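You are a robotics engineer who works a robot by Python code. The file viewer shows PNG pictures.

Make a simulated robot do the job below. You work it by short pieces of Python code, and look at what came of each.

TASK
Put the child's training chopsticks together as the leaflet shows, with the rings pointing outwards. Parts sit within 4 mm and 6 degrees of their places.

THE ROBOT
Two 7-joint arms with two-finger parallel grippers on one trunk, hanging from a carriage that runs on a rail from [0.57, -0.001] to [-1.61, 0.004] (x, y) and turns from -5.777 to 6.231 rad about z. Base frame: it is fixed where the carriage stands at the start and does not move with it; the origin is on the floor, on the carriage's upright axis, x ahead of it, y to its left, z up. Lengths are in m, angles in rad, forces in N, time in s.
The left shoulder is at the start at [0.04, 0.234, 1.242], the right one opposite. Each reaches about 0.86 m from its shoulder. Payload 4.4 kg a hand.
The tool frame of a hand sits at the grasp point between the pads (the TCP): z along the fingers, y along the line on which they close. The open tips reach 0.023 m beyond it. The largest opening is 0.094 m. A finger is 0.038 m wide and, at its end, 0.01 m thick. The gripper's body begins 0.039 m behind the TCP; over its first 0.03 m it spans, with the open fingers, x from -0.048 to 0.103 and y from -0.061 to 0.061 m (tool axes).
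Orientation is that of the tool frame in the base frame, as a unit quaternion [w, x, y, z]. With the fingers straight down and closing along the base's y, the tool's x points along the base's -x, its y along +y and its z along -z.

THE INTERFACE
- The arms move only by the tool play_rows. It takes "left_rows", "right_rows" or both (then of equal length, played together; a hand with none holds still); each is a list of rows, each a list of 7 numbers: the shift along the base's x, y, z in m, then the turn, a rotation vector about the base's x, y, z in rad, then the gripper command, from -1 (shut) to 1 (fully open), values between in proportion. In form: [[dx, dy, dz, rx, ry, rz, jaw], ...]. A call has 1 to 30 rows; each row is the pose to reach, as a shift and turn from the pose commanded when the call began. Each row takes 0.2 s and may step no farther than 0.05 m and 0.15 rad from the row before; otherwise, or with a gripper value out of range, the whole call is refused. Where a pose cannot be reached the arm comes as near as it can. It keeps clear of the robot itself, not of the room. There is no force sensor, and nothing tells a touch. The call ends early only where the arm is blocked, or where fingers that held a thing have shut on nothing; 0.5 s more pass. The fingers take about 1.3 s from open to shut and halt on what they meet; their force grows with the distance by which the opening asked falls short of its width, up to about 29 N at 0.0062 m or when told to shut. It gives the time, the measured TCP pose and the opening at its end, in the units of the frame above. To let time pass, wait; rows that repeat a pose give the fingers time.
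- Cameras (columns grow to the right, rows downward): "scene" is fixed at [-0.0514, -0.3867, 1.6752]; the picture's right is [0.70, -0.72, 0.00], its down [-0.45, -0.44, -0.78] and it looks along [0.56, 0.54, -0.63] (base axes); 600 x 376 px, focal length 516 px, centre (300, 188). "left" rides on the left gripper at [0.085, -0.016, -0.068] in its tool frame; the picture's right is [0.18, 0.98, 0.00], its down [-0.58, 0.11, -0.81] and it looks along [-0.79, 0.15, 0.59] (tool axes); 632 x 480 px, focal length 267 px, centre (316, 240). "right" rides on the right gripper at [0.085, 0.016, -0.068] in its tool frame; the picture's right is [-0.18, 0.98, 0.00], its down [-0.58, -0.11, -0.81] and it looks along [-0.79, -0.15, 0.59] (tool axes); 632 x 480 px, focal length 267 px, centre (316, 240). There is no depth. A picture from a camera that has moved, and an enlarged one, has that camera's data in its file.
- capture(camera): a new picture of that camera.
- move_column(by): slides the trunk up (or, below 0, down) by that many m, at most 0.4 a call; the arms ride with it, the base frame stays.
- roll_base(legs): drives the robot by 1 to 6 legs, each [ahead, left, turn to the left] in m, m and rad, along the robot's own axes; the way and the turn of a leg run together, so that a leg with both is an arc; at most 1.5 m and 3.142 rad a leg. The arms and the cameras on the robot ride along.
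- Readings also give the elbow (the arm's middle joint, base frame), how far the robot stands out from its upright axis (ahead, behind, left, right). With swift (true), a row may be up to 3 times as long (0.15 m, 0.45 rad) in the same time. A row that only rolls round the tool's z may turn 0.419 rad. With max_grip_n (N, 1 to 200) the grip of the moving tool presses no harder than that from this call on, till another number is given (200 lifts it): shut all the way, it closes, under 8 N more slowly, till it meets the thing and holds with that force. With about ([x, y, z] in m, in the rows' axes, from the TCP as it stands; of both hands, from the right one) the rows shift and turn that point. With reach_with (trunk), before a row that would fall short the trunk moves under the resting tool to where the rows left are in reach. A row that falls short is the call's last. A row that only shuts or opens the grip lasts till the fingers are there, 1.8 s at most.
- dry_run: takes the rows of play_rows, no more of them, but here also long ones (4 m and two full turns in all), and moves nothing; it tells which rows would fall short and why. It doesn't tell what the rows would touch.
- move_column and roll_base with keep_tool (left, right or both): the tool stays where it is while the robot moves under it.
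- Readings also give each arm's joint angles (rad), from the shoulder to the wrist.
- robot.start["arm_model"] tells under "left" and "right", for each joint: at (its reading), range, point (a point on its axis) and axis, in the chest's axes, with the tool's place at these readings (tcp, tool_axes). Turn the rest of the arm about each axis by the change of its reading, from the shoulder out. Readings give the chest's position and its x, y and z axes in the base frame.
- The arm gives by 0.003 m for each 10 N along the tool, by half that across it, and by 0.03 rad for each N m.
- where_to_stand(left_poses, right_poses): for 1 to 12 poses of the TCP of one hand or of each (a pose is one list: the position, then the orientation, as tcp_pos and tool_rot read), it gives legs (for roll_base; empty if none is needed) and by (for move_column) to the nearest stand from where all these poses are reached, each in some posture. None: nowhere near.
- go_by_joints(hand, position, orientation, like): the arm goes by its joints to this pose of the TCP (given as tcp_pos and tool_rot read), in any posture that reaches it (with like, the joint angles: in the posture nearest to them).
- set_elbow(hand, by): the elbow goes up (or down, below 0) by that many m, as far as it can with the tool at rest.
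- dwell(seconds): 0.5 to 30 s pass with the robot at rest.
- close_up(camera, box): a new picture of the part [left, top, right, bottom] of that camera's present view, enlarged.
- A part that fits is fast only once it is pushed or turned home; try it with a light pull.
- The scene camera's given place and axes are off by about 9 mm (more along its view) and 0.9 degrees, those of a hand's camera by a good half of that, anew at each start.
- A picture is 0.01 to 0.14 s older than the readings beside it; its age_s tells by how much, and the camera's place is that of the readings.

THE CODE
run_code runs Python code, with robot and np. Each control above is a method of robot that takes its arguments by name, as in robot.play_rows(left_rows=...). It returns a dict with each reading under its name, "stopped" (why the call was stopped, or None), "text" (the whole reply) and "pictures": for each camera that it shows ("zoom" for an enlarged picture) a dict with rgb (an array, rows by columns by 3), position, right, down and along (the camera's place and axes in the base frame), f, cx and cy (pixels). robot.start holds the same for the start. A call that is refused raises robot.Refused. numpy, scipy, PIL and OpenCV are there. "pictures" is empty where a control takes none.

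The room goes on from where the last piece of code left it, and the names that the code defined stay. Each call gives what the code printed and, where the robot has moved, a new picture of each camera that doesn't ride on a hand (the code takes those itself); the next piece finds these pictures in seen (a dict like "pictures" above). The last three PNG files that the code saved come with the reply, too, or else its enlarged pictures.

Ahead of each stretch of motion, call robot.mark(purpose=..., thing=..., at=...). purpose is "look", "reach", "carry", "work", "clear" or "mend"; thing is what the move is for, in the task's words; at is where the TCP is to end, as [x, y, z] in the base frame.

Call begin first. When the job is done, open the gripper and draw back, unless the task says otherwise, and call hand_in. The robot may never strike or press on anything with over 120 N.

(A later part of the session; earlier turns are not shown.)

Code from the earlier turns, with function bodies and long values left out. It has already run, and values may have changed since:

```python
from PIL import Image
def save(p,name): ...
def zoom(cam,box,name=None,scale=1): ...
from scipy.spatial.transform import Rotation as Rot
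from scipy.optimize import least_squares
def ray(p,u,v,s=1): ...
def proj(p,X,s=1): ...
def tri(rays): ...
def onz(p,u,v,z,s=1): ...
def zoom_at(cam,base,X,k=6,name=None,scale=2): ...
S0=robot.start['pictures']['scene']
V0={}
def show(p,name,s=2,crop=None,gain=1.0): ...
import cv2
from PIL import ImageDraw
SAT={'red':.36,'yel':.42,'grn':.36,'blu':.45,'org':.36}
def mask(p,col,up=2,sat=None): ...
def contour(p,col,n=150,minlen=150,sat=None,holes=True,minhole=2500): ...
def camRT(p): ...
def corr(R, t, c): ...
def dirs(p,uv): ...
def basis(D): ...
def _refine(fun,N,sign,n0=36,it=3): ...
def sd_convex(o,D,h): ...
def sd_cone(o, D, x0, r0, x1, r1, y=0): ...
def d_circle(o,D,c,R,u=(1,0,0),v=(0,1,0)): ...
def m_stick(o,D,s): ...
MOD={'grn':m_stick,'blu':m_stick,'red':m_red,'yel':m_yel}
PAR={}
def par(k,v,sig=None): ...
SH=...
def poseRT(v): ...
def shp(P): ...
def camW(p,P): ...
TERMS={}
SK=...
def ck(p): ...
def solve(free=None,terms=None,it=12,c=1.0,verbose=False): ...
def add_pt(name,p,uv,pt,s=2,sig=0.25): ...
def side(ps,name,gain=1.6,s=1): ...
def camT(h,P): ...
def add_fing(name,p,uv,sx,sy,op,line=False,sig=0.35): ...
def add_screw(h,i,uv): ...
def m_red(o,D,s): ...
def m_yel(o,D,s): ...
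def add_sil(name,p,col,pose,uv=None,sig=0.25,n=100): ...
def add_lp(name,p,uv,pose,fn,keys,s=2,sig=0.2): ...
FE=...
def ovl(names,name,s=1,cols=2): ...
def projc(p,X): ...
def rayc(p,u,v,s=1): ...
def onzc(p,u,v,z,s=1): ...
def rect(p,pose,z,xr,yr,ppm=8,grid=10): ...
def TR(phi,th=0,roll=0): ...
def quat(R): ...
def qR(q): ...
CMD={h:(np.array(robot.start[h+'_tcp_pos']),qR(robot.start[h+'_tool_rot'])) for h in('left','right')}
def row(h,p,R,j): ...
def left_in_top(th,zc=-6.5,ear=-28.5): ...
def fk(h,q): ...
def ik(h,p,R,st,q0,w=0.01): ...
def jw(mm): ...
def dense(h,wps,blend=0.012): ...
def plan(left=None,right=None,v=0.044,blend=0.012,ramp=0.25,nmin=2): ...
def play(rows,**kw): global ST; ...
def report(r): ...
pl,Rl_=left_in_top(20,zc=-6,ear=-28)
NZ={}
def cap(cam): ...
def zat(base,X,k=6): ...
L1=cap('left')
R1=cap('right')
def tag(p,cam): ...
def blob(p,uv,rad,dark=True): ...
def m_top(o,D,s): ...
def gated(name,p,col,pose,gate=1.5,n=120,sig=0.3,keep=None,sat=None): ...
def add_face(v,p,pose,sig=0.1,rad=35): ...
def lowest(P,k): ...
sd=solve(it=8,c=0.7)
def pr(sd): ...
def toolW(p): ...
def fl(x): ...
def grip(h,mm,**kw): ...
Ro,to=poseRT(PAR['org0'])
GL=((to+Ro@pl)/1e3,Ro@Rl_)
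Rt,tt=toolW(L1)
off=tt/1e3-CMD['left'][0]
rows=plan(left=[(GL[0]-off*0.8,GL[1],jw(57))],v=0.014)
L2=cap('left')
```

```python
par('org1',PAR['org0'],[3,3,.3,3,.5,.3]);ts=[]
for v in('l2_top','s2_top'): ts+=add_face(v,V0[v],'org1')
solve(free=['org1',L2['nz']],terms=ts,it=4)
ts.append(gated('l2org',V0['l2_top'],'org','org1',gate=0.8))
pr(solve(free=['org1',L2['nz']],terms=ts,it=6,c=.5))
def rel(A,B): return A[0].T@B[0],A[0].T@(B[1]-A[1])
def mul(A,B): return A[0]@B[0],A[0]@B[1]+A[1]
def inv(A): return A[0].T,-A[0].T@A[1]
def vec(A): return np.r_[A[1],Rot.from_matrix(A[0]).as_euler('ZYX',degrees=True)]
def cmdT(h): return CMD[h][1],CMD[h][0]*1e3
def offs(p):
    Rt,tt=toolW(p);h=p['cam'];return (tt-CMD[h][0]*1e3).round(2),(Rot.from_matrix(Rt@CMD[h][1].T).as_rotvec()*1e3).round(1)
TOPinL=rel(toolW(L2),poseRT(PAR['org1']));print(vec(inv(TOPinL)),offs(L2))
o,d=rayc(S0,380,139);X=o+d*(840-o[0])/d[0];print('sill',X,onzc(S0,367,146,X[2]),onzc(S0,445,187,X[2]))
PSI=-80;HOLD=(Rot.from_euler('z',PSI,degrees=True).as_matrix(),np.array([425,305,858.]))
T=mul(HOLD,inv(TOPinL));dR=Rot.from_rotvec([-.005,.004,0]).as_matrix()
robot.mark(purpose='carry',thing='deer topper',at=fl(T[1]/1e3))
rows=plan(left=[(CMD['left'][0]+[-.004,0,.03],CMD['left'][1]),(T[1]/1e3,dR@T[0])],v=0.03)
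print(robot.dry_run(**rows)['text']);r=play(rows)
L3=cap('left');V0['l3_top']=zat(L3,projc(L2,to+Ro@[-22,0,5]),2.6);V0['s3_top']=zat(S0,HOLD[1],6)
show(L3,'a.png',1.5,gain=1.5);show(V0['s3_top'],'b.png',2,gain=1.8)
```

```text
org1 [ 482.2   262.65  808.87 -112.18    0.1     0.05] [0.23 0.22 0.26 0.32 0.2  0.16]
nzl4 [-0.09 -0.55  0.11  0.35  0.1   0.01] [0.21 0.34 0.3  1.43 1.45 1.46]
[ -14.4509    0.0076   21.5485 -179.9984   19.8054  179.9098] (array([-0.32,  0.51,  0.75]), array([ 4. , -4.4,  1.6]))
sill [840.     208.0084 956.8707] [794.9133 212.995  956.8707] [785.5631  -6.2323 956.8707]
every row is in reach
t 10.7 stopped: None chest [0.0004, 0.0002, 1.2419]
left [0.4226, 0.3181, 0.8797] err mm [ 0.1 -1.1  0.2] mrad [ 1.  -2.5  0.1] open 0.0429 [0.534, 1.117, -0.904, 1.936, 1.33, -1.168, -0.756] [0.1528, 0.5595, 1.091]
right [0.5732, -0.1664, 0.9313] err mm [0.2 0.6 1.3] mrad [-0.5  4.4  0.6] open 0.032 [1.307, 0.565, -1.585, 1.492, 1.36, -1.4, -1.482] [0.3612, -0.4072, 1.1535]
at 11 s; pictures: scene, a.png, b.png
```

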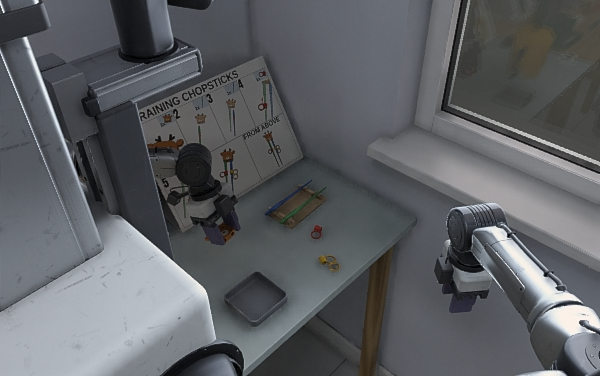

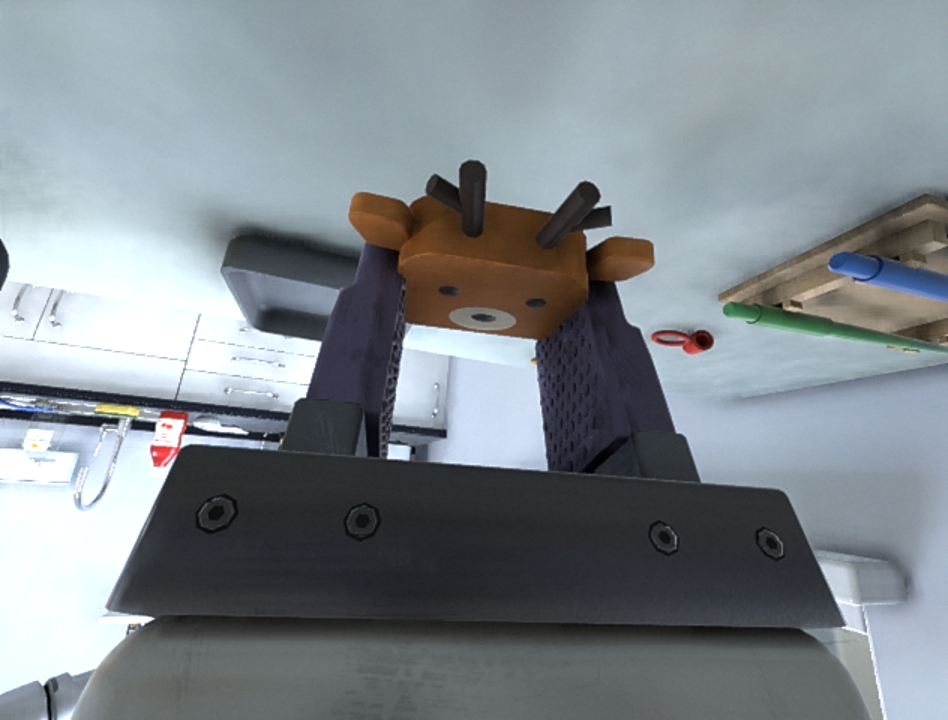

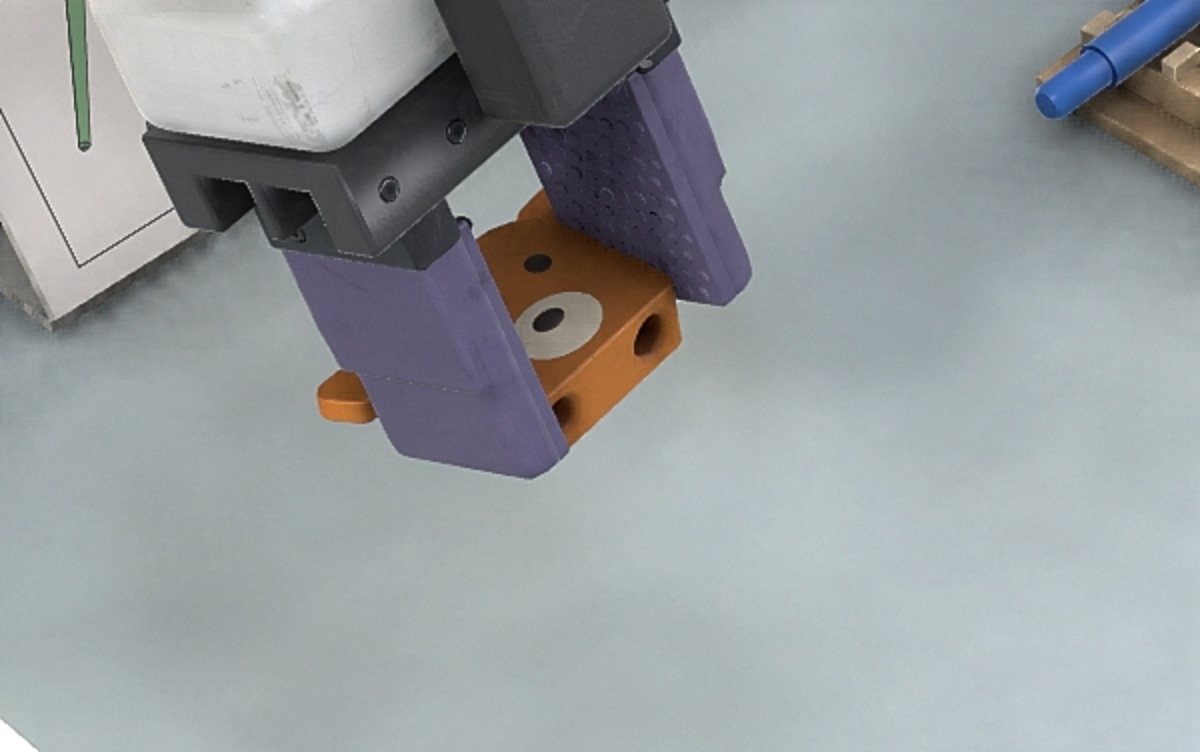

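```python
print([blob(V0['l3_top'],blob(V0['l2_top'],np.array(uv),35),35)-blob(V0['l2_top'],np.array(uv),35) for uv in((240,243),(390,264))])
for nm,X in(('l3_a',(505,205)),('l3_b',(580,190))): V0[nm]=zat(L3,X,4)
hh=np.radians(45);sc=np.sin(hh/2)/(hh/2)
robot.mark(purpose='reach',thing='green chopstick',at=[.623,.287,.93])
r=robot.roll_base(legs=[[0.1*np.cos(hh/2)/sc,-0.1*np.sin(hh/2)/sc,float(hh)]],keep_tool='left');ST=r
print(r['text'])
```

```text
[array([-0.206 , -4.3046]), array([-0.5017, -3.9527])]
time: 17.6
left_tcp_pos: [0.4196, 0.3213, 0.8802]
left_tool_rot: [0.131, 0.631, 0.756, -0.112]
left_opening: 0.0429
left_joint angles: [0.862, 0.325, -1.196, 1.62, 1.211, -1.517, -1.045]
left_elbow: [0.0986, 0.4596, 1.0129]
right_tcp_pos: [0.6209, 0.2891, 0.9307]
right_tool_rot: [0.001, 0.999, 0.038, -0.001]
right_opening: 0.032
right_joint angles: [1.307, 0.564, -1.585, 1.492, 1.36, -1.4, -1.482]
right_elbow: [0.6427, -0.0332, 1.1563]
trunk travel left (down, up): [-0.379, 0.391]
robot x, y, heading: [0.0987, -0.0015, 0.787]
stands out: [0.653, 0.094, 0.402, 0.478]
chest position: [0.0991, 0.0009, 1.2418]
chest axes: [[0.705, 0.7092, -0.0001], [-0.7092, 0.705, 0.0006], [0.0006, -0.0004, 1.0]]
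at 18 s; pictures: scene, 088_zoom.png, 089_zoom.png
```

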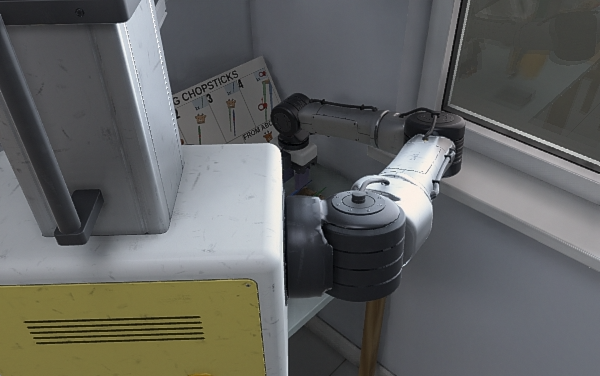

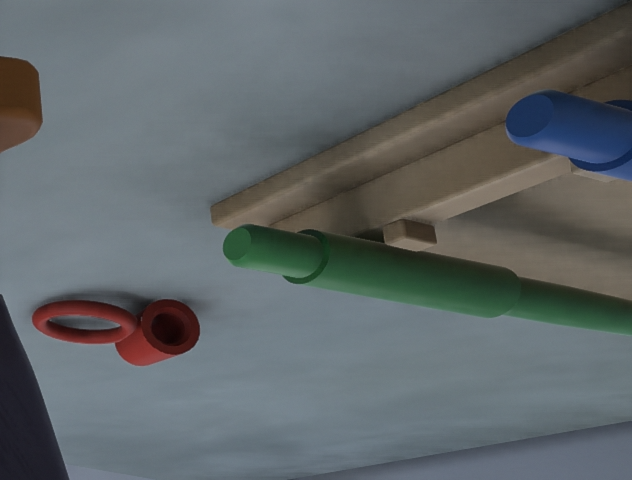

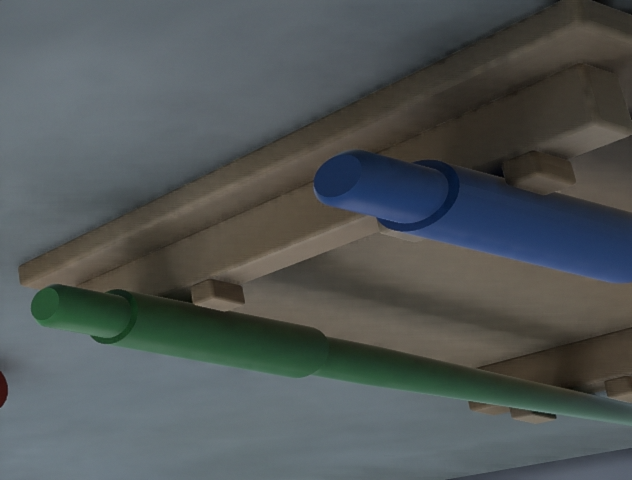

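```python
for h,e,er in(('left',[0,0,.0004],[.002,-.003,0]),('right',[0,0,.0012],[-.003,.003,.001])):
    CMD[h]=(np.array(ST[h+'_tcp_pos'])-e,Rot.from_rotvec(-np.array(er)).as_matrix()@qR(ST[h+'_tool_rot']))
L4=cap('left');R4=cap('right');TOPUV=projc(L2,to+Ro@[-22,0,5])
V0['l4_top']=zat(L4,TOPUV,2.6)
for v in('l2_top','l3_top','l4_top'):
    p=V0[v];print(p['f'],p['cx'],p['cy'],[blob(p,np.array(uv),35)-[p['cx'],p['cy']] for uv in((240,243),(390,264))])
side([L4,R4],'a.png',1.3);side([V0['l2_top'],V0['l4_top']],'b.png',2)
```

```text
693.2 283.4 362.4 [array([ -43.5366, -119.1234]), array([106.7581, -98.4923])]
693.2 282.9 358.5 [array([ -43.2426, -119.528 ]), array([106.7564, -98.545 ])]
693.2 282.9 358.5 [array([ -43.249 , -119.4508]), array([106.7493, -98.4882])]
at 18 s; pictures: a.png, b.png
```

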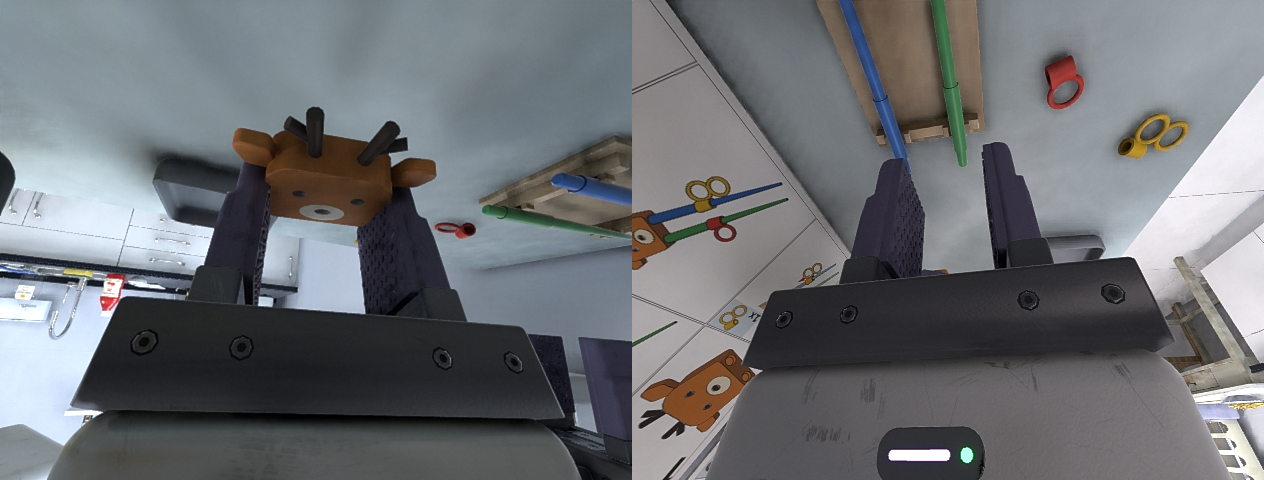

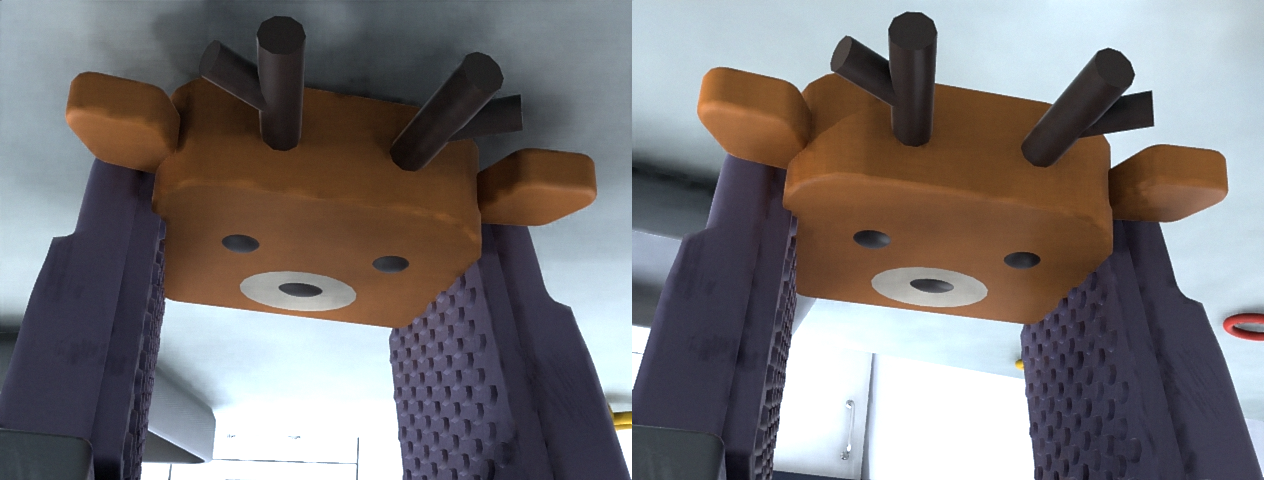

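```python
V0['r4_s']=zat(R4,(275,88),2.7);V0['r4_r']=zat(R4,(433,83),6);V0['r4_y']=zat(R4,(522,137),6);V0['l4_s']=zat(L4,(530,205),3)
ts=[gated(v+c,V0[v],c,c+'0',gate=5,n=100) for v,c in(('r4_s','grn'),('r4_s','blu'),('r4_r','red'),('r4_y','yel'),('l4_s','grn'),('l4_s','blu'),('l4_s','red'),('l3_a','red'),('l3_b','grn'),('l3_b','blu'))]
solve(free=[R4['nz'],L4['nz'],L3['nz']],terms=ts,it=8)
sd=solve(it=6,c=.6);pr(sd);print();print(offs(L4),offs(R4))
ovl([['r4_sgrn','r4_sblu'],'r4_yyel'],'a.png')
```

```text
rh0 [2.94] ; lc [1.28] ; rh [3.57] ; l1 [15.53] ; rt [4.5] ; l2 [62.98] ; rs [3.33] ; l3 [81.62] ; L [179.42] ; rtip [1.11] ; sl [15.83] ; sr [7.39] ; rx [2.04] ; ry [17.45] ; rR [10.9] ; tr [1.91] ; yx1 [2.] ; yy1 [17.47] ; yx2 [24.01] ; yy2 [17.5] ; yR [10.91] ; c_scene [-4.11  2.68  8.37 -3.03 -0.67 14.86] [1.62 1.22 1.59 0.97 1.35 0.98]
c_left [-1.37 -3.62  5.46  5.1  -7.19 -3.17] [0.17 0.28 0.49 1.04 1.14 0.71]
c_right [-2.2   3.78 -1.63  0.58  9.01  3.25] [0.15 0.28 0.52 1.08 1.08 0.68]
grn0 [562.7  282.34 820.73   3.86   1.14  -0.  ] [0.32 0.36 0.42 0.06 0.05 0.01]
blu0 [559.57 330.86 820.86   3.42   1.13  -0.  ] [0.34 0.39 0.42 0.06 0.06 0.01]
red0 [620.18 212.86 806.73 -69.65   3.61   9.63] [0.35 0.35 0.43 0.41 0.16 0.13]
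yel0 [ 551.97  136.93  806.74 -114.58    3.52   -7.01] [0.32 0.33 0.43 0.65 0.14 0.18]
fing [18.71  0.66 23.  ] [0.16 0.22 0.28]
screw [ 26.66  39.24  21.52 -48.04] [0.47 0.34 0.19 0.42]
sr2 [6.43] ; W [43.91] ; H [16.37] ; D [39.6] ; r1 [2.79] ; r2 [9.37] ; re [0.79] ; eye [-24.88  11.02   7.98] [0.11 0.04 0.07]
muz [-10.86   8.21] [0.19 0.16]
hole [13.04  0.  ] [0.21 0.01]
org0 [ 482.87  261.74  808.23 -112.15   -0.02   -0.  ] [0.29 0.36 0.42 0.13 0.05 0.05]
nzl0 [-0.05 -0.3   0.85 -1.1   0.14 -0.17] [0.33 0.35 0.36 1.14 1.12 1.02]
nzr1 [-0.7  -0.5  -0.12  1.85 -0.12 -1.4 ] [0.48 0.49 0.6  1.18 1.12 0.88]
nzl2 [ 0.2  -0.03  0.2   0.03 -0.45 -0.4 ] [0.48 0.5  0.46 1.17 0.96 0.92]
nzr3 [-0.19 -0.24 -0.34 -1.08  1.21 -0.26] [0.45 0.5  0.5  1.23 1.01 0.94]
W2 [46.72] ; tab [799.89] ; nzl4 [-0.11 -0.32  0.42  0.2   0.05 -0.02] [0.36 0.43 0.46 1.44 1.45 1.45]
org1 [ 482.07  261.89  808.78 -112.03    0.02    0.06] [0.39 0.51 0.27 0.32 0.28 0.16]
nzl5 [ 0.33  0.78 -0.74  1.   -0.24  0.15] [0.46 0.39 0.43 0.99 1.13 1.16]
nzl6 [-0.05  0.71 -0.44 -0.23 -0.14  0.04] [0.46 0.38 0.43 0.98 1.12 1.17]
nzr7 [ 0.06 -0.15  0.13 -0.3  -1.82  0.9 ] [0.4  0.39 0.42 1.32 1.04 0.98]

(array([-0.18, -0.07,  0.5 ]), array([ 0.2, -1.6, -1.9])) (array([-0.55, -0.26,  1.59]), array([-1.6,  3.4,  0.2]))
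at 18 s; pictures: a.png
```

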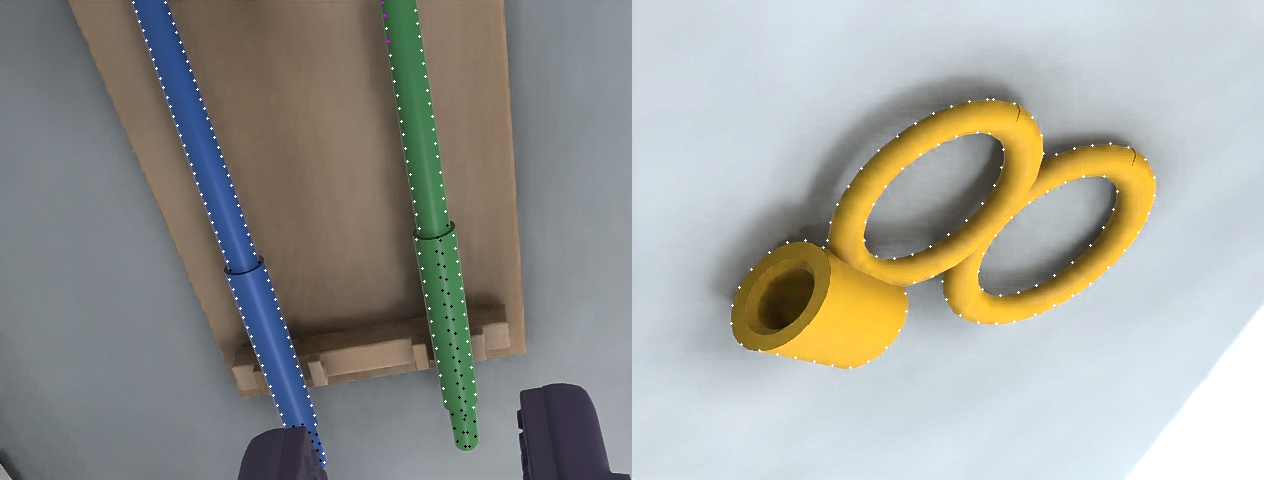

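```python
SAT['grn']=.27
def cmd_for(T,of,k=1):  # actual tool pose (R, mm) -> command
    return (T[1]-k*of[0])/1e3,Rot.from_rotvec(-k*of[1]/1e3).as_matrix()@T[0]
GST=(TR(0),np.array([59,0,14.]))
T=mul(poseRT(PAR['grn0']),GST);ofR=offs(R4)
robot.mark(purpose='reach',thing='green chopstick',at=fl(T[1]/1e3))
rows=plan(right=[(*cmd_for(T,ofR),jw(22))],v=0.022)
rows['right_rows'].append(rows['right_rows'][-1][:6]+[-1])
print(robot.dry_run(**rows)['text']);r=play(rows)
L5=cap('left');R5=cap('right');V0['l5_s']=zat(L5,(530,205),3)
side([V0['l5_s'],R5],'a.png',1.5)
```

```text
every row is in reach
t 19.6 stopped: None chest [0.0996, 0.0004, 1.2419]
left [0.4209, 0.3199, 0.8803] err mm [ 1.3 -1.4  0.5] mrad [-0.8 -3.3 -0. ] open 0.0429 [0.862, 0.325, -1.196, 1.621, 1.211, -1.517, -1.045] [0.0986, 0.4596, 1.0129]
right [0.6223, 0.2866, 0.8321] err mm [-0.1  0.   0.1] mrad [-0.7 -2.4  0.8] open 0.0089 [1.159, 0.503, -1.609, 1.323, 1.281, -1.26, -1.55] [0.6242, -0.0214, 1.1017]
at 20 s; pictures: scene, a.png
```

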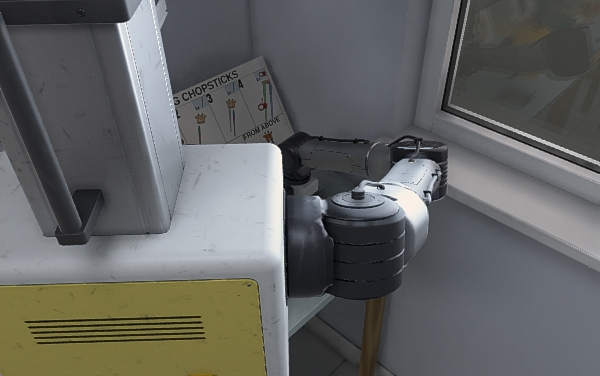

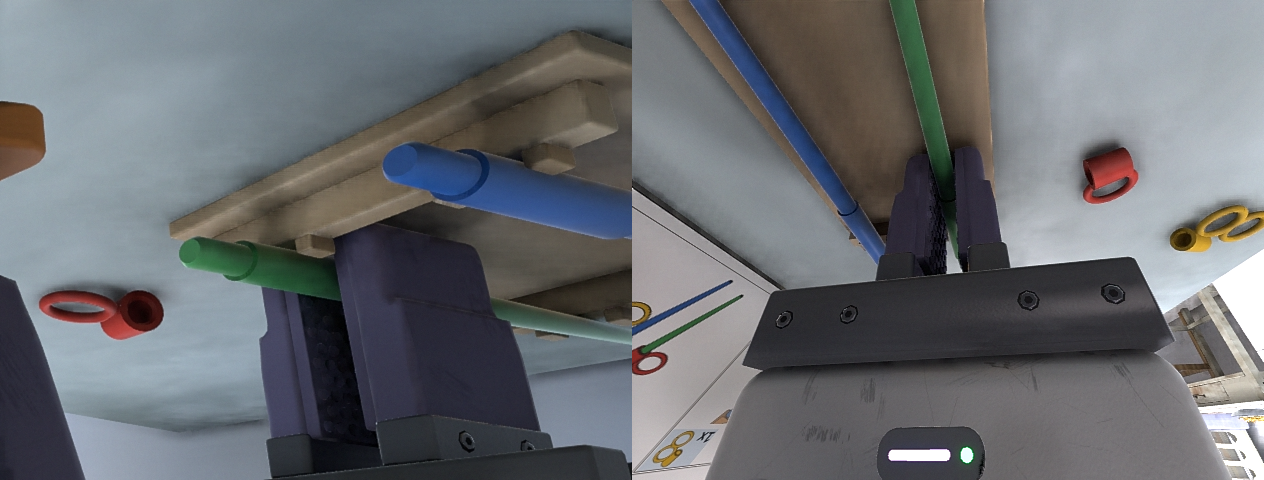

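```python
V0['r5_s']=zat(R5,(220,130),1.8);V0['r5_r']=zat(R5,(540,205),3.3)
par('grn1',PAR['grn0'],[1,1,.5,1,.5,.01])
ts=[gated(v+c,V0[v],c,c+('1' if c=='grn' else '0'),gate=3,n=100) for v,c in(('r5_s','grn'),('r5_s','blu'),('r5_r','red'),('r5_r','yel'),('l5_s','grn'),('l5_s','blu'),('l5_s','red'))]
pr(solve(free=[R5['nz'],L5['nz'],'grn1'],terms=ts,it=8,c=.5))
SinR=rel(toolW(R5),poseRT(PAR['grn1']));print(vec(inv(SinR)),offs(R5),offs(L5))
TOPW=mul(toolW(L5),TOPinL);print(vec(TOPW))
I3=np.eye(3)
T=mul(mul(TOPW,(I3,np.array([28,-13,0.]))),inv(SinR));ofR=(np.array([-.3,0,.7]),np.zeros(3))
p1,R1_=cmd_for(T,ofR);p0,R0_=CMD['right']
robot.mark(purpose='carry',thing='green chopstick',at=fl(p1))
rows=plan(right=[(p0+[0,0,.035],R0_),([.53,.238,.878],TR(-38)),(p1,R1_)],v=0.042)
d=robot.dry_run(**rows)['text'];print(d,len(rows['right_rows']))
if 'every row' in d:
    r=play(rows);L6=cap('left');R6=cap('right')
    V0['l6']=zat(L6,TOPW[1]+TOPW[0]@[30,-5,0],5);V0['r6']=zat(R6,TOPW[1]+TOPW[0]@[20,-13,0],4)
    side([L6,R6],'a.png',1.4);side([V0['l6'],V0['r6']],'b.png',1.6)
```

```text
nzr9 [-0.68  0.61 -0.06 -0.12 -0.91 -1.46] [0.12 0.15 0.15 1.22 0.81 0.63]
nzl8 [-1.14  0.08 -2.1  -1.85 -1.79  0.27] [0.43 0.31 0.38 0.86 1.11 1.26]
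grn1 [563.46 281.61 820.16   4.13   0.01  -0.  ] [0.32 0.18 0.15 0.11 0.12 0.01]
[  59.5772    0.1521   13.5275   -0.3033    0.6943 -179.9911] (array([ 0.49, -0.54,  1.71]), array([-0.9, -4.2, -0.5])) (array([-0.31,  1.34,  0.91]), array([-3.1, -2.5, -4.3]))
[421.6598 308.2554 859.2473 -80.0202  -0.331   -0.3978]
every row is in reach 17
t 23.5 stopped: None chest [0.0996, 0.0004, 1.2416]
left [0.4209, 0.3198, 0.8803] err mm [ 1.3 -1.5  0.5] mrad [-0.8 -3.3 -0. ] open 0.0429 [0.862, 0.325, -1.196, 1.621, 1.211, -1.517, -1.044] [0.0986, 0.4596, 1.0129]
right [0.4249, 0.2203, 0.8738] err mm [0.3 0.4 1.1] mrad [-1.7  2.5 -3.1] open 0.0089 [0.984, 0.534, -1.511, 2.004, 1.018, -1.553, 0.508] [0.61, -0.0532, 1.0565]
at 23 s; pictures: scene, a.png, b.png
```

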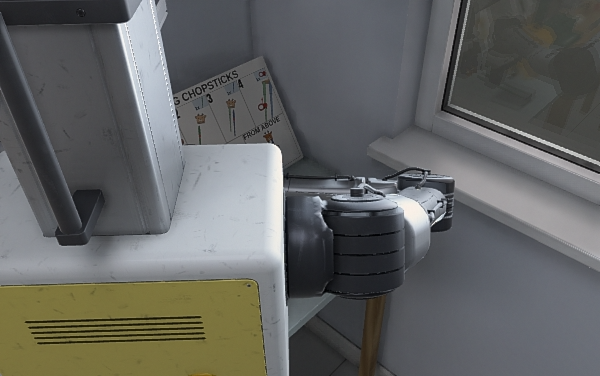

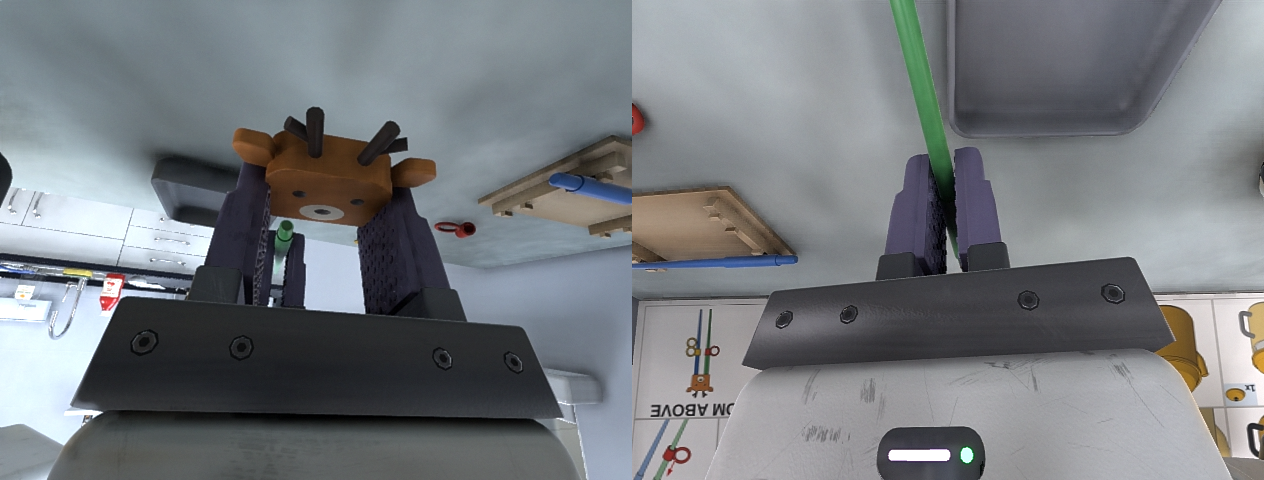

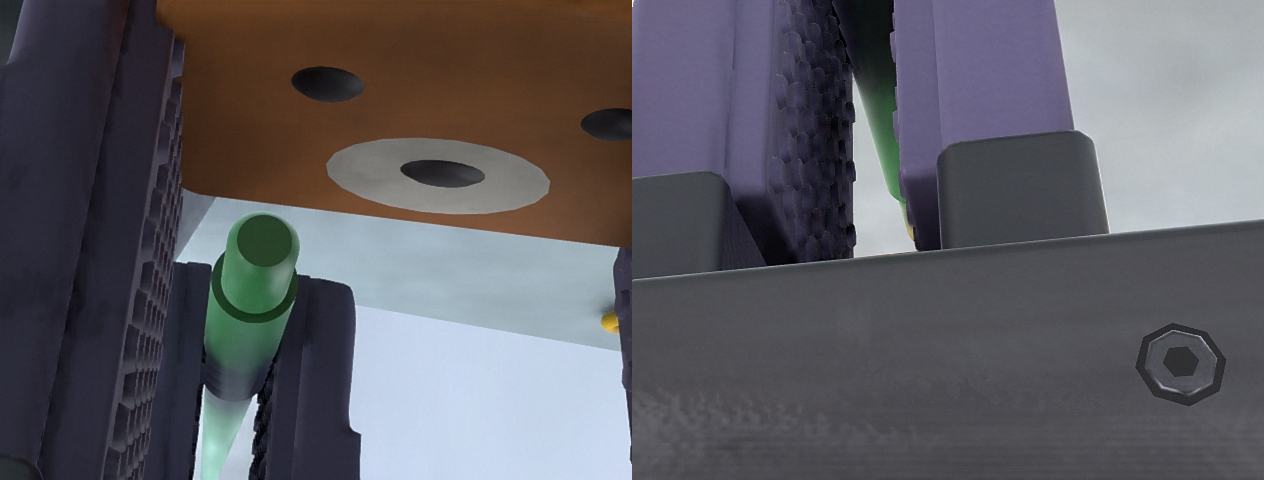

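```python
TOPW=mul(toolW(L6),TOPinL)
V0['l6b']=zat(L6,TOPW[1]+TOPW[0]@[60,-13,0],5);V0['r6_s']=zat(R6,(300,100),2.4)
def circ(T,x,r,c=(0,0),ax='x'):
    a=np.linspace(0,2*np.pi,40,endpoint=False)
    P=np.stack([x+0*a,c[0]+r*np.cos(a),c[1]+r*np.sin(a)],1) if ax=='x' else np.stack([x+r*np.cos(a),c[0]+r*np.sin(a),c[1]+0*a],1)
    return P@T[0].T+T[1]
def stickw(T):
    s=shp(PAR);return np.vstack([circ(T,0,2.8),circ(T,s['l1'],s['rt']),circ(T,s['l2'],s['rt']),circ(T,s['L'],s['rtip'])])
def draw(p,items,name,s=2,gain=1.5):
    im=Image.fromarray(np.clip(p['rgb']*gain,0,255).astype(np.uint8));im=im.resize((int(im.width*s),int(im.height*s)),Image.BICUBIC);dr=ImageDraw.Draw(im)
    for X,c in items:
        for u,v in (projc(p,X)+.5)*s-.5: dr.ellipse([u-1,v-1,u+1,v+1],fill=c)
    im.save(name)
SW=mul(toolW(R6),SinR);print('kin',vec(rel(TOPW,SW)),offs(L6),offs(R6))
par('grn2',vec(SW),[.5,.5,1,1,2,.01]);t=gated('r6g',V0['r6_s'],'grn','grn2',gate=1,n=150,keep=lambda uv:uv[:,1]<370)
pr(solve(free=['grn2','br6g'],terms=[t],it=6,c=.4));print(vec(rel(poseRT(PAR['grn2']),toolW(R6))))
draw(V0['l6b'],[(stickw(SW),(255,255,0)),(stickw(mul(TOPW,(I3,np.array([28,-13,0.])))),(255,0,255))],'a.png')
```

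```text
kin [ 27.7417 -13.6479   2.4269  -0.1492  -0.2159  -0.0726] (array([ 1.62, -0.05, -0.05]), array([-1.2, -2. , -2.8])) (array([ 0.97, -1.19,  2.19]), array([-2.,  1., -1.]))
grn2 [415.46 277.22 861.63 -81.07  -4.4   -0.48] [0.26 0.49 0.95 0.23 1.33 0.01]
[  60.2262    0.7907    8.6331    0.7229    4.6536 -179.9348]
at 23 s; pictures: a.png
```

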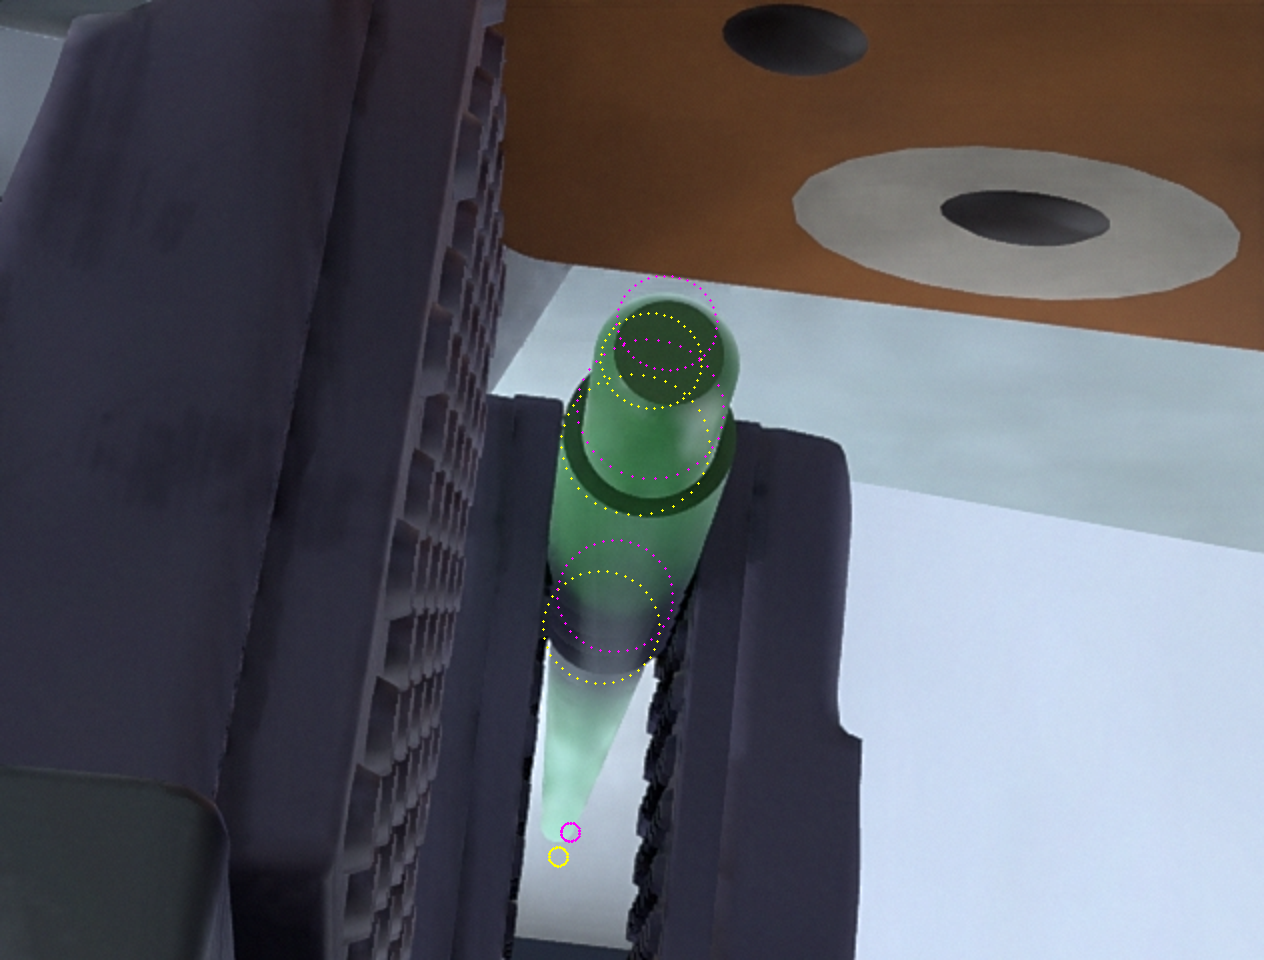

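```python
draw(V0['r4_s'],[(stickw(poseRT(PAR['grn0'])),(255,255,0)),(stickw(poseRT(PAR['blu0'])),(255,255,0))],'a.png')
draw(V0['l3_b'],[(stickw(poseRT(PAR['grn0'])),(255,255,0)),(stickw(poseRT(PAR['blu0'])),(255,255,0))],'b.png')
print({k:PAR[k].round(2)[0] for k in PAR if k[0]=='b' and k[-3:] in('grn','blu')})
def atS(p,uv,s_,T,s=2):
    o,d=rayc(p,*uv,s);o=T[0].T@(o-T[1]);d=T[0].T@d;return o+d*(s_-o[0])/d[0]
print(atS(V0['l6b'],(668,351),28,TOPW),atS(V0['l6b'],(649,434),43.6,TOPW),atS(V0['l6b'],(556,828),207.5,TOPW),rel(TOPW,camW(L6,PAR))[1])
```

```text
{'bs_stickgrn': np.float64(-0.04), 'bs_stickblu': np.float64(0.07), 'bl_stickgrn': np.float64(0.0), 'bl_stickblu': np.float64(0.19), 'br_stickgrn': np.float64(-0.01), 'br_stickblu': np.float64(0.08), 'bl1_redgrn': np.float64(0.04), 'br1_bgrn': np.float64(-0.01), 'br1_bblu': np.float64(-0.06), 'br4_sgrn': np.float64(0.01), 'br4_sblu': np.float64(0.23), 'bl4_sgrn': np.float64(-0.35), 'bl4_sblu': np.float64(0.03), 'bl3_bgrn': np.float64(-0.19), 'bl3_bblu': np.float64(0.01), 'br5_sgrn': np.float64(0.0), 'br5_sblu': np.float64(0.0), 'bl5_sgrn': np.float64(0.0), 'bl5_sblu': np.float64(0.0)}
[ 28.     -12.7927   1.649 ] [ 43.6    -12.9531   1.6175] [207.5    -14.7771  -0.3756] [-113.4233  -17.0197   51.9318]
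at 23 s; pictures: a.png, b.png
```

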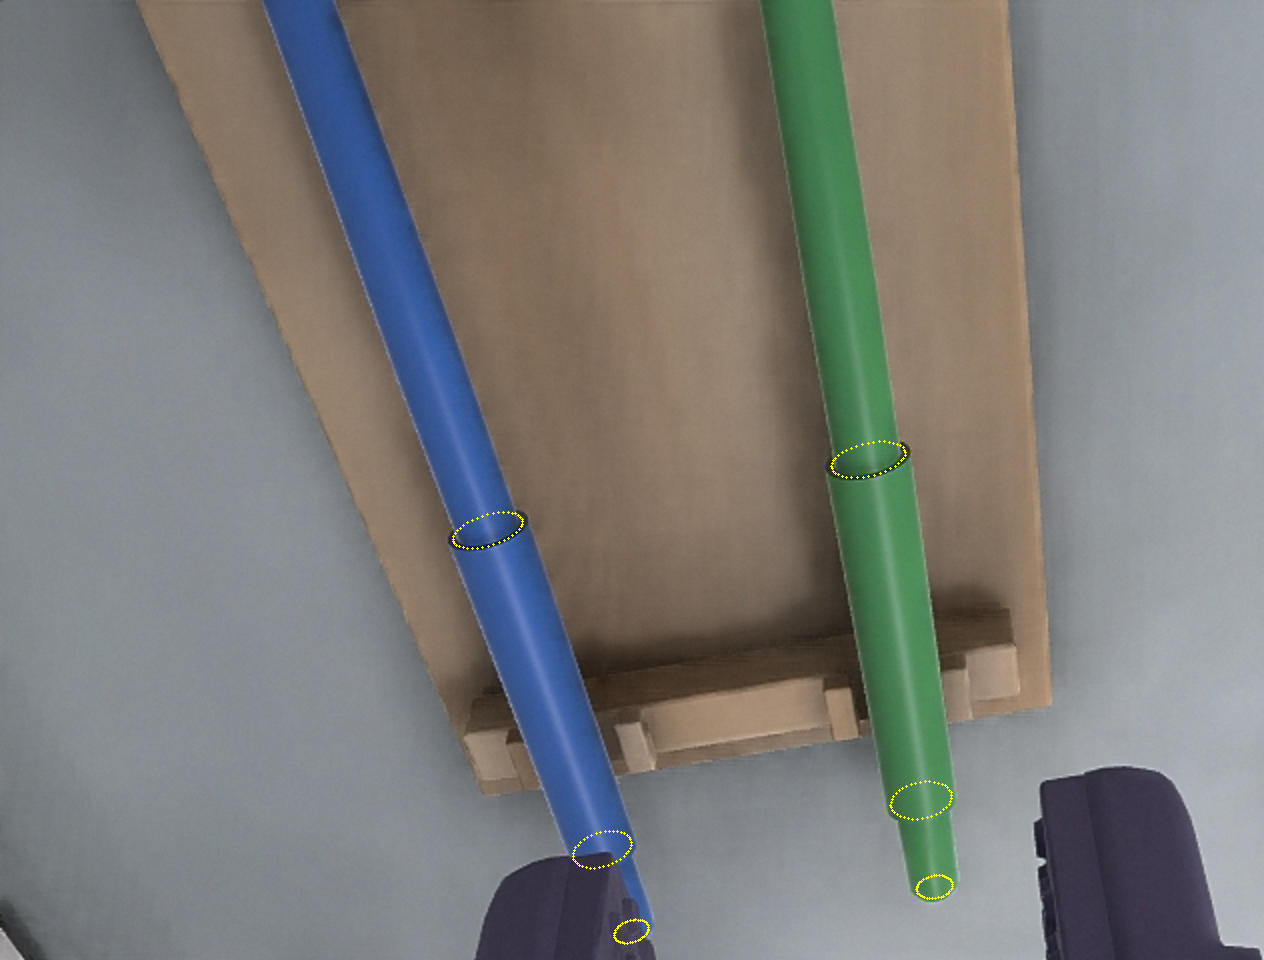

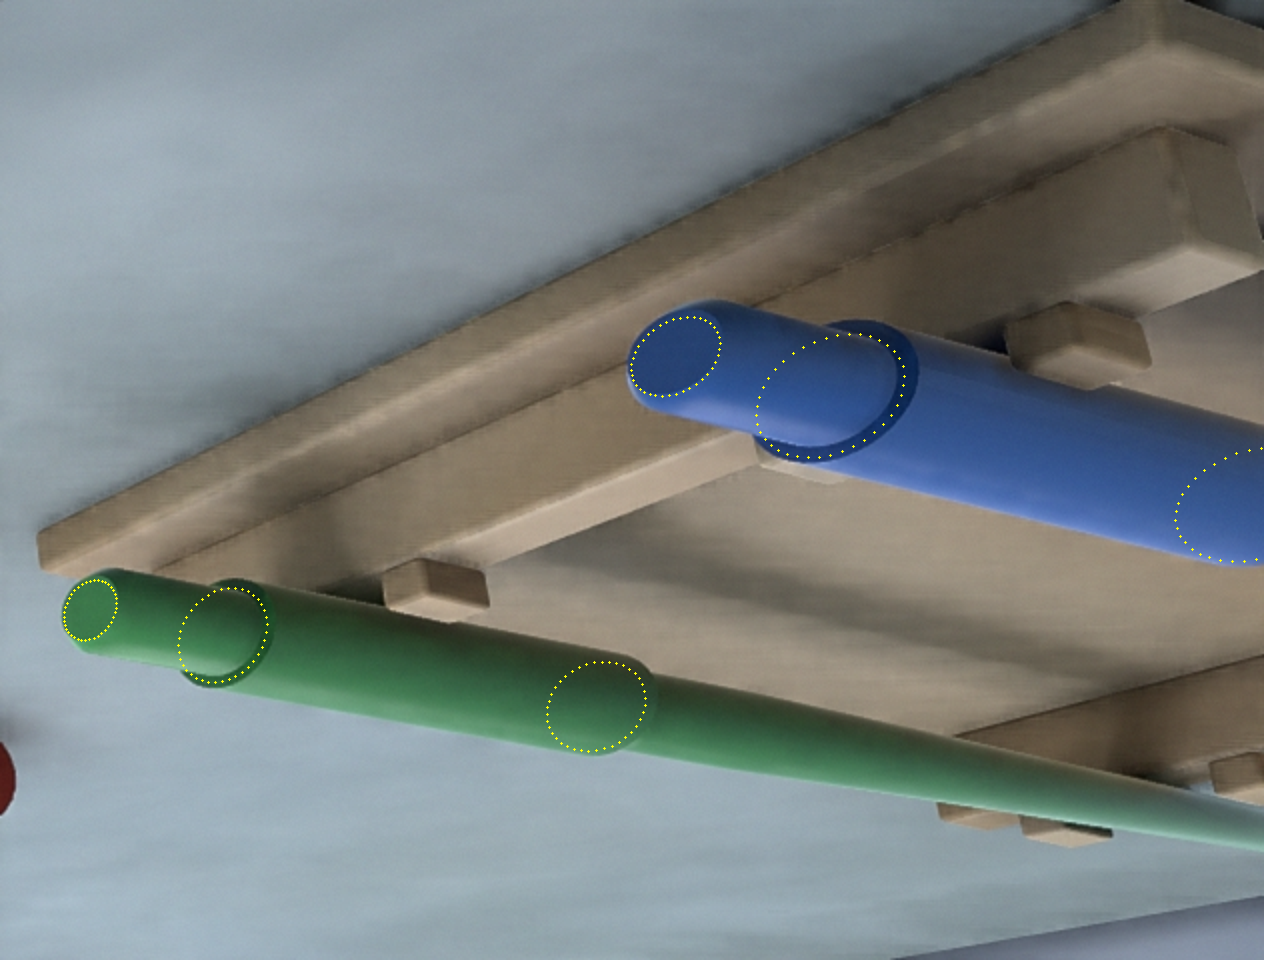

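```python
def line_pose(a,b,roll=0):
    d=(b-a)/np.linalg.norm(b-a);return poseRT(np.r_[a,np.degrees(np.arctan2(d[1],d[0])),-np.degrees(np.arcsin(d[2])),roll])
def goal(cur,des,h='right'):
    D=mul(mul(TOPW,des),inv(mul(TOPW,cur)));T=mul(D,cmdT(h));return T[1]/1e3,T[0]
def at(s,y,z=0): return I3,np.array([s,y,z],float)
cur=line_pose(atS(V0['l6b'],(668,351),28,TOPW),atS(V0['l6b'],(556,828),207.5,TOPW)+[0,.4,.5])
w=[goal(cur,at(14,-13)),goal(cur,at(-5,-13))]
robot.mark(purpose='work',thing='green chopstick into the topper',at=fl(goal(cur,at(-16,-13))[0]))
r=play(plan(right=w,v=0.007,blend=0.003))
def stickw(T):
    return np.vstack([circ(T,0,3.05),circ(T,16,5.2),circ(T,63.3,5.2),circ(T,180,1.7)])
def topchk(L):
    p=zat(L,TOPUV,2.6);q=V0['l4_top'];g=lambda a:cv2.GaussianBlur((a['rgb'][...,0].astype(np.float32)-a['rgb'][...,2])/(a['rgb'].astype(np.float32).sum(2)+10),(0,0),1)
    A,B=g(q),g(p);out=[]
    for u,v in((240,239),(390,260),(298,287),(110,105),(560,180)):
        m=cv2.matchTemplate(B[v-60:v+60,u-65:u+65],A[v-35:v+35,u-45:u+45],cv2.TM_CCOEFF_NORMED);m=cv2.resize(m,None,fx=5,fy=5,interpolation=cv2.INTER_CUBIC)
        j,i=np.unravel_index(m.argmax(),m.shape);out.append((round((i+.5)/5-.5-20,1),round((j+.5)/5-.5-25,1)))
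    print('topper shift px (7 px/mm)',np.array(out).tolist());return p
L7=cap('left');topchk(L7);TOPW=mul(toolW(L7),TOPinL);V0['l7']=zat(L7,TOPW[1]+TOPW[0]@[60,-13,0],5)
draw(V0['l7'],[(stickw(mul(TOPW,at(-5,-13))),(255,0,255))],'a.png')
```

```text
t 25.1 stopped: None chest [0.0996, 0.0005, 1.2415]
left [0.4215, 0.3254, 0.8802] err mm [1.9 4.1 0.4] mrad [-12.6  -1.5  -0.4] open 0.0429 [0.86, 0.33, -1.187, 1.613, 1.223, -1.513, -1.058] [0.0958, 0.46, 1.0135]
right [0.4206, 0.2492, 0.8715] err mm [ 1.5 -3.3  0.1] mrad [23.6  5.4 -2.1] open 0.0089 [1.009, 0.466, -1.52, 1.92, 1.026, -1.527, 0.489] [0.5994, -0.0262, 1.0581]
topper shift px (7 px/mm) [[0.4, -0.2], [0.2, 0.2], [0.8, 0.2], [-0.2, -0.2], [0.2, -0.2]]
at 25 s; pictures: scene, a.png
```

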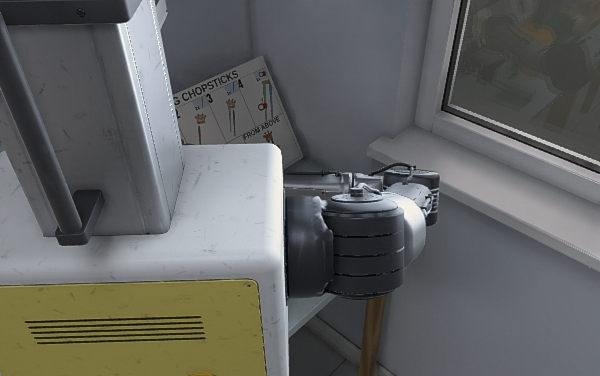

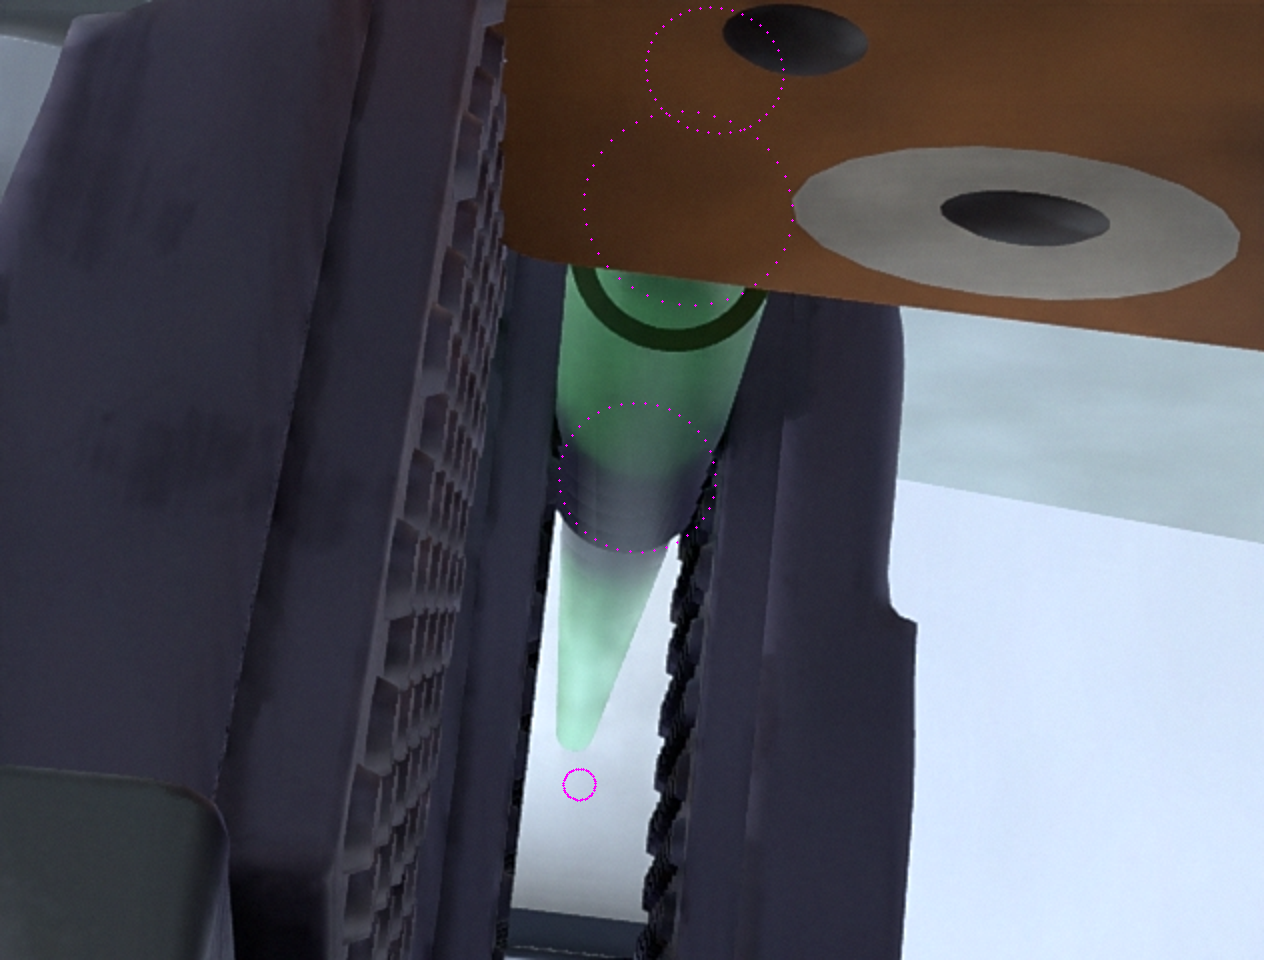

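```python
from scipy.ndimage import map_coordinates
def edge_pts(p,c,r0,r1,angs,sign):
    g=cv2.GaussianBlur(p['rgb'].astype(np.float32).sum(2),(0,0),.7);out=[]
    for a in np.radians(angs):
        rr=np.arange(r0,r1,.1);u=c[0]+rr*np.cos(a);v=c[1]+rr*np.sin(a);pf=map_coordinates(g,[v,u],order=3);k=(sign*np.gradient(pf)).argmax();out.append((u[k],v[k]))
    return np.array(out)
def circfit(p,uv,s_):
    T=mul(toolW(p),TOPinL);P=np.array([atS(p,x,s_,T,1) for x in uv])[:,1:]
    f=least_squares(lambda x:np.linalg.norm(P-x[:2],axis=1)-x[2],np.r_[P.mean(0),5],loss='soft_l1',f_scale=.03);return f.x.round(3),f.fun.std().round(3)
e6=edge_pts(V0['l6b'],(324.3,217),36,48,np.arange(15,166,5),1);e6i=edge_pts(V0['l6b'],(324.3,217),27,38,np.arange(15,166,5),-1);e6h=edge_pts(V0['l6b'],(334,175),20,32,np.arange(0,360,10),1)
e7=edge_pts(V0['l7'],(336,126),43,56,np.arange(35,165,5),1);e7i=edge_pts(V0['l7'],(336,126),32,44,np.arange(40,160,5),-1)
for s_ in(24,28): print('before',s_,circfit(V0['l6b'],e6h,s_),circfit(V0['l6b'],e6,s_+16),circfit(V0['l6b'],e6i,s_+16))
for s_ in(-4,-2,0): print('now',s_,circfit(V0['l7'],e7,s_+16),circfit(V0['l7'],e7i,s_+16),atS(V0['l7'],(574,735),s_+180,TOPW))
R7=cap('right');print(offs(L7),offs(R7),vec(rel(TOPW,mul(toolW(R7),SinR))))
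ts=[]
V0['r7_s']=zat(R7,(300,100),2.4)
side([V0['r6_s'],V0['r7_s']],'a.png',1.3);side([L7,R7],'b.png',1.3)
```

```text
before 24 (array([-12.859,   3.133,   2.997]), np.float64(0.015)) (array([-13.025,   2.85 ,   5.101]), np.float64(0.068)) (array([-13.003,   2.696,   4.053]), np.float64(0.009))
before 28 (array([-12.738,   1.713,   3.085]), np.float64(0.016)) (array([-12.921,   1.569,   5.235]), np.float64(0.07)) (array([-12.898,   1.412,   4.159]), np.float64(0.009))
now -4 (array([-13.553,   2.296,   5.05 ]), np.float64(0.01)) (array([-13.542,   2.186,   3.977]), np.float64(0.008)) [176.     -14.1768  -5.566 ]
now -2 (array([-13.497,   1.504,   5.131]), np.float64(0.01)) (array([-13.486,   1.393,   4.04 ]), np.float64(0.008)) [178.     -14.1572  -5.9633]
now 0 (array([-13.442,   0.713,   5.211]), np.float64(0.011)) (array([-13.431,   0.599,   4.103]), np.float64(0.008)) [180.     -14.1376  -6.3607]
(array([1.24, 4.18, 0.22]), array([-11.3,  -4.3,  -0.3])) (array([ 0.27, -3.97,  1.09]), array([24.8,  5.1, -0.5])) [  1.0034 -15.4925   0.8104   0.2614   1.4418  -0.051 ]
at 25 s; pictures: a.png, b.png
```

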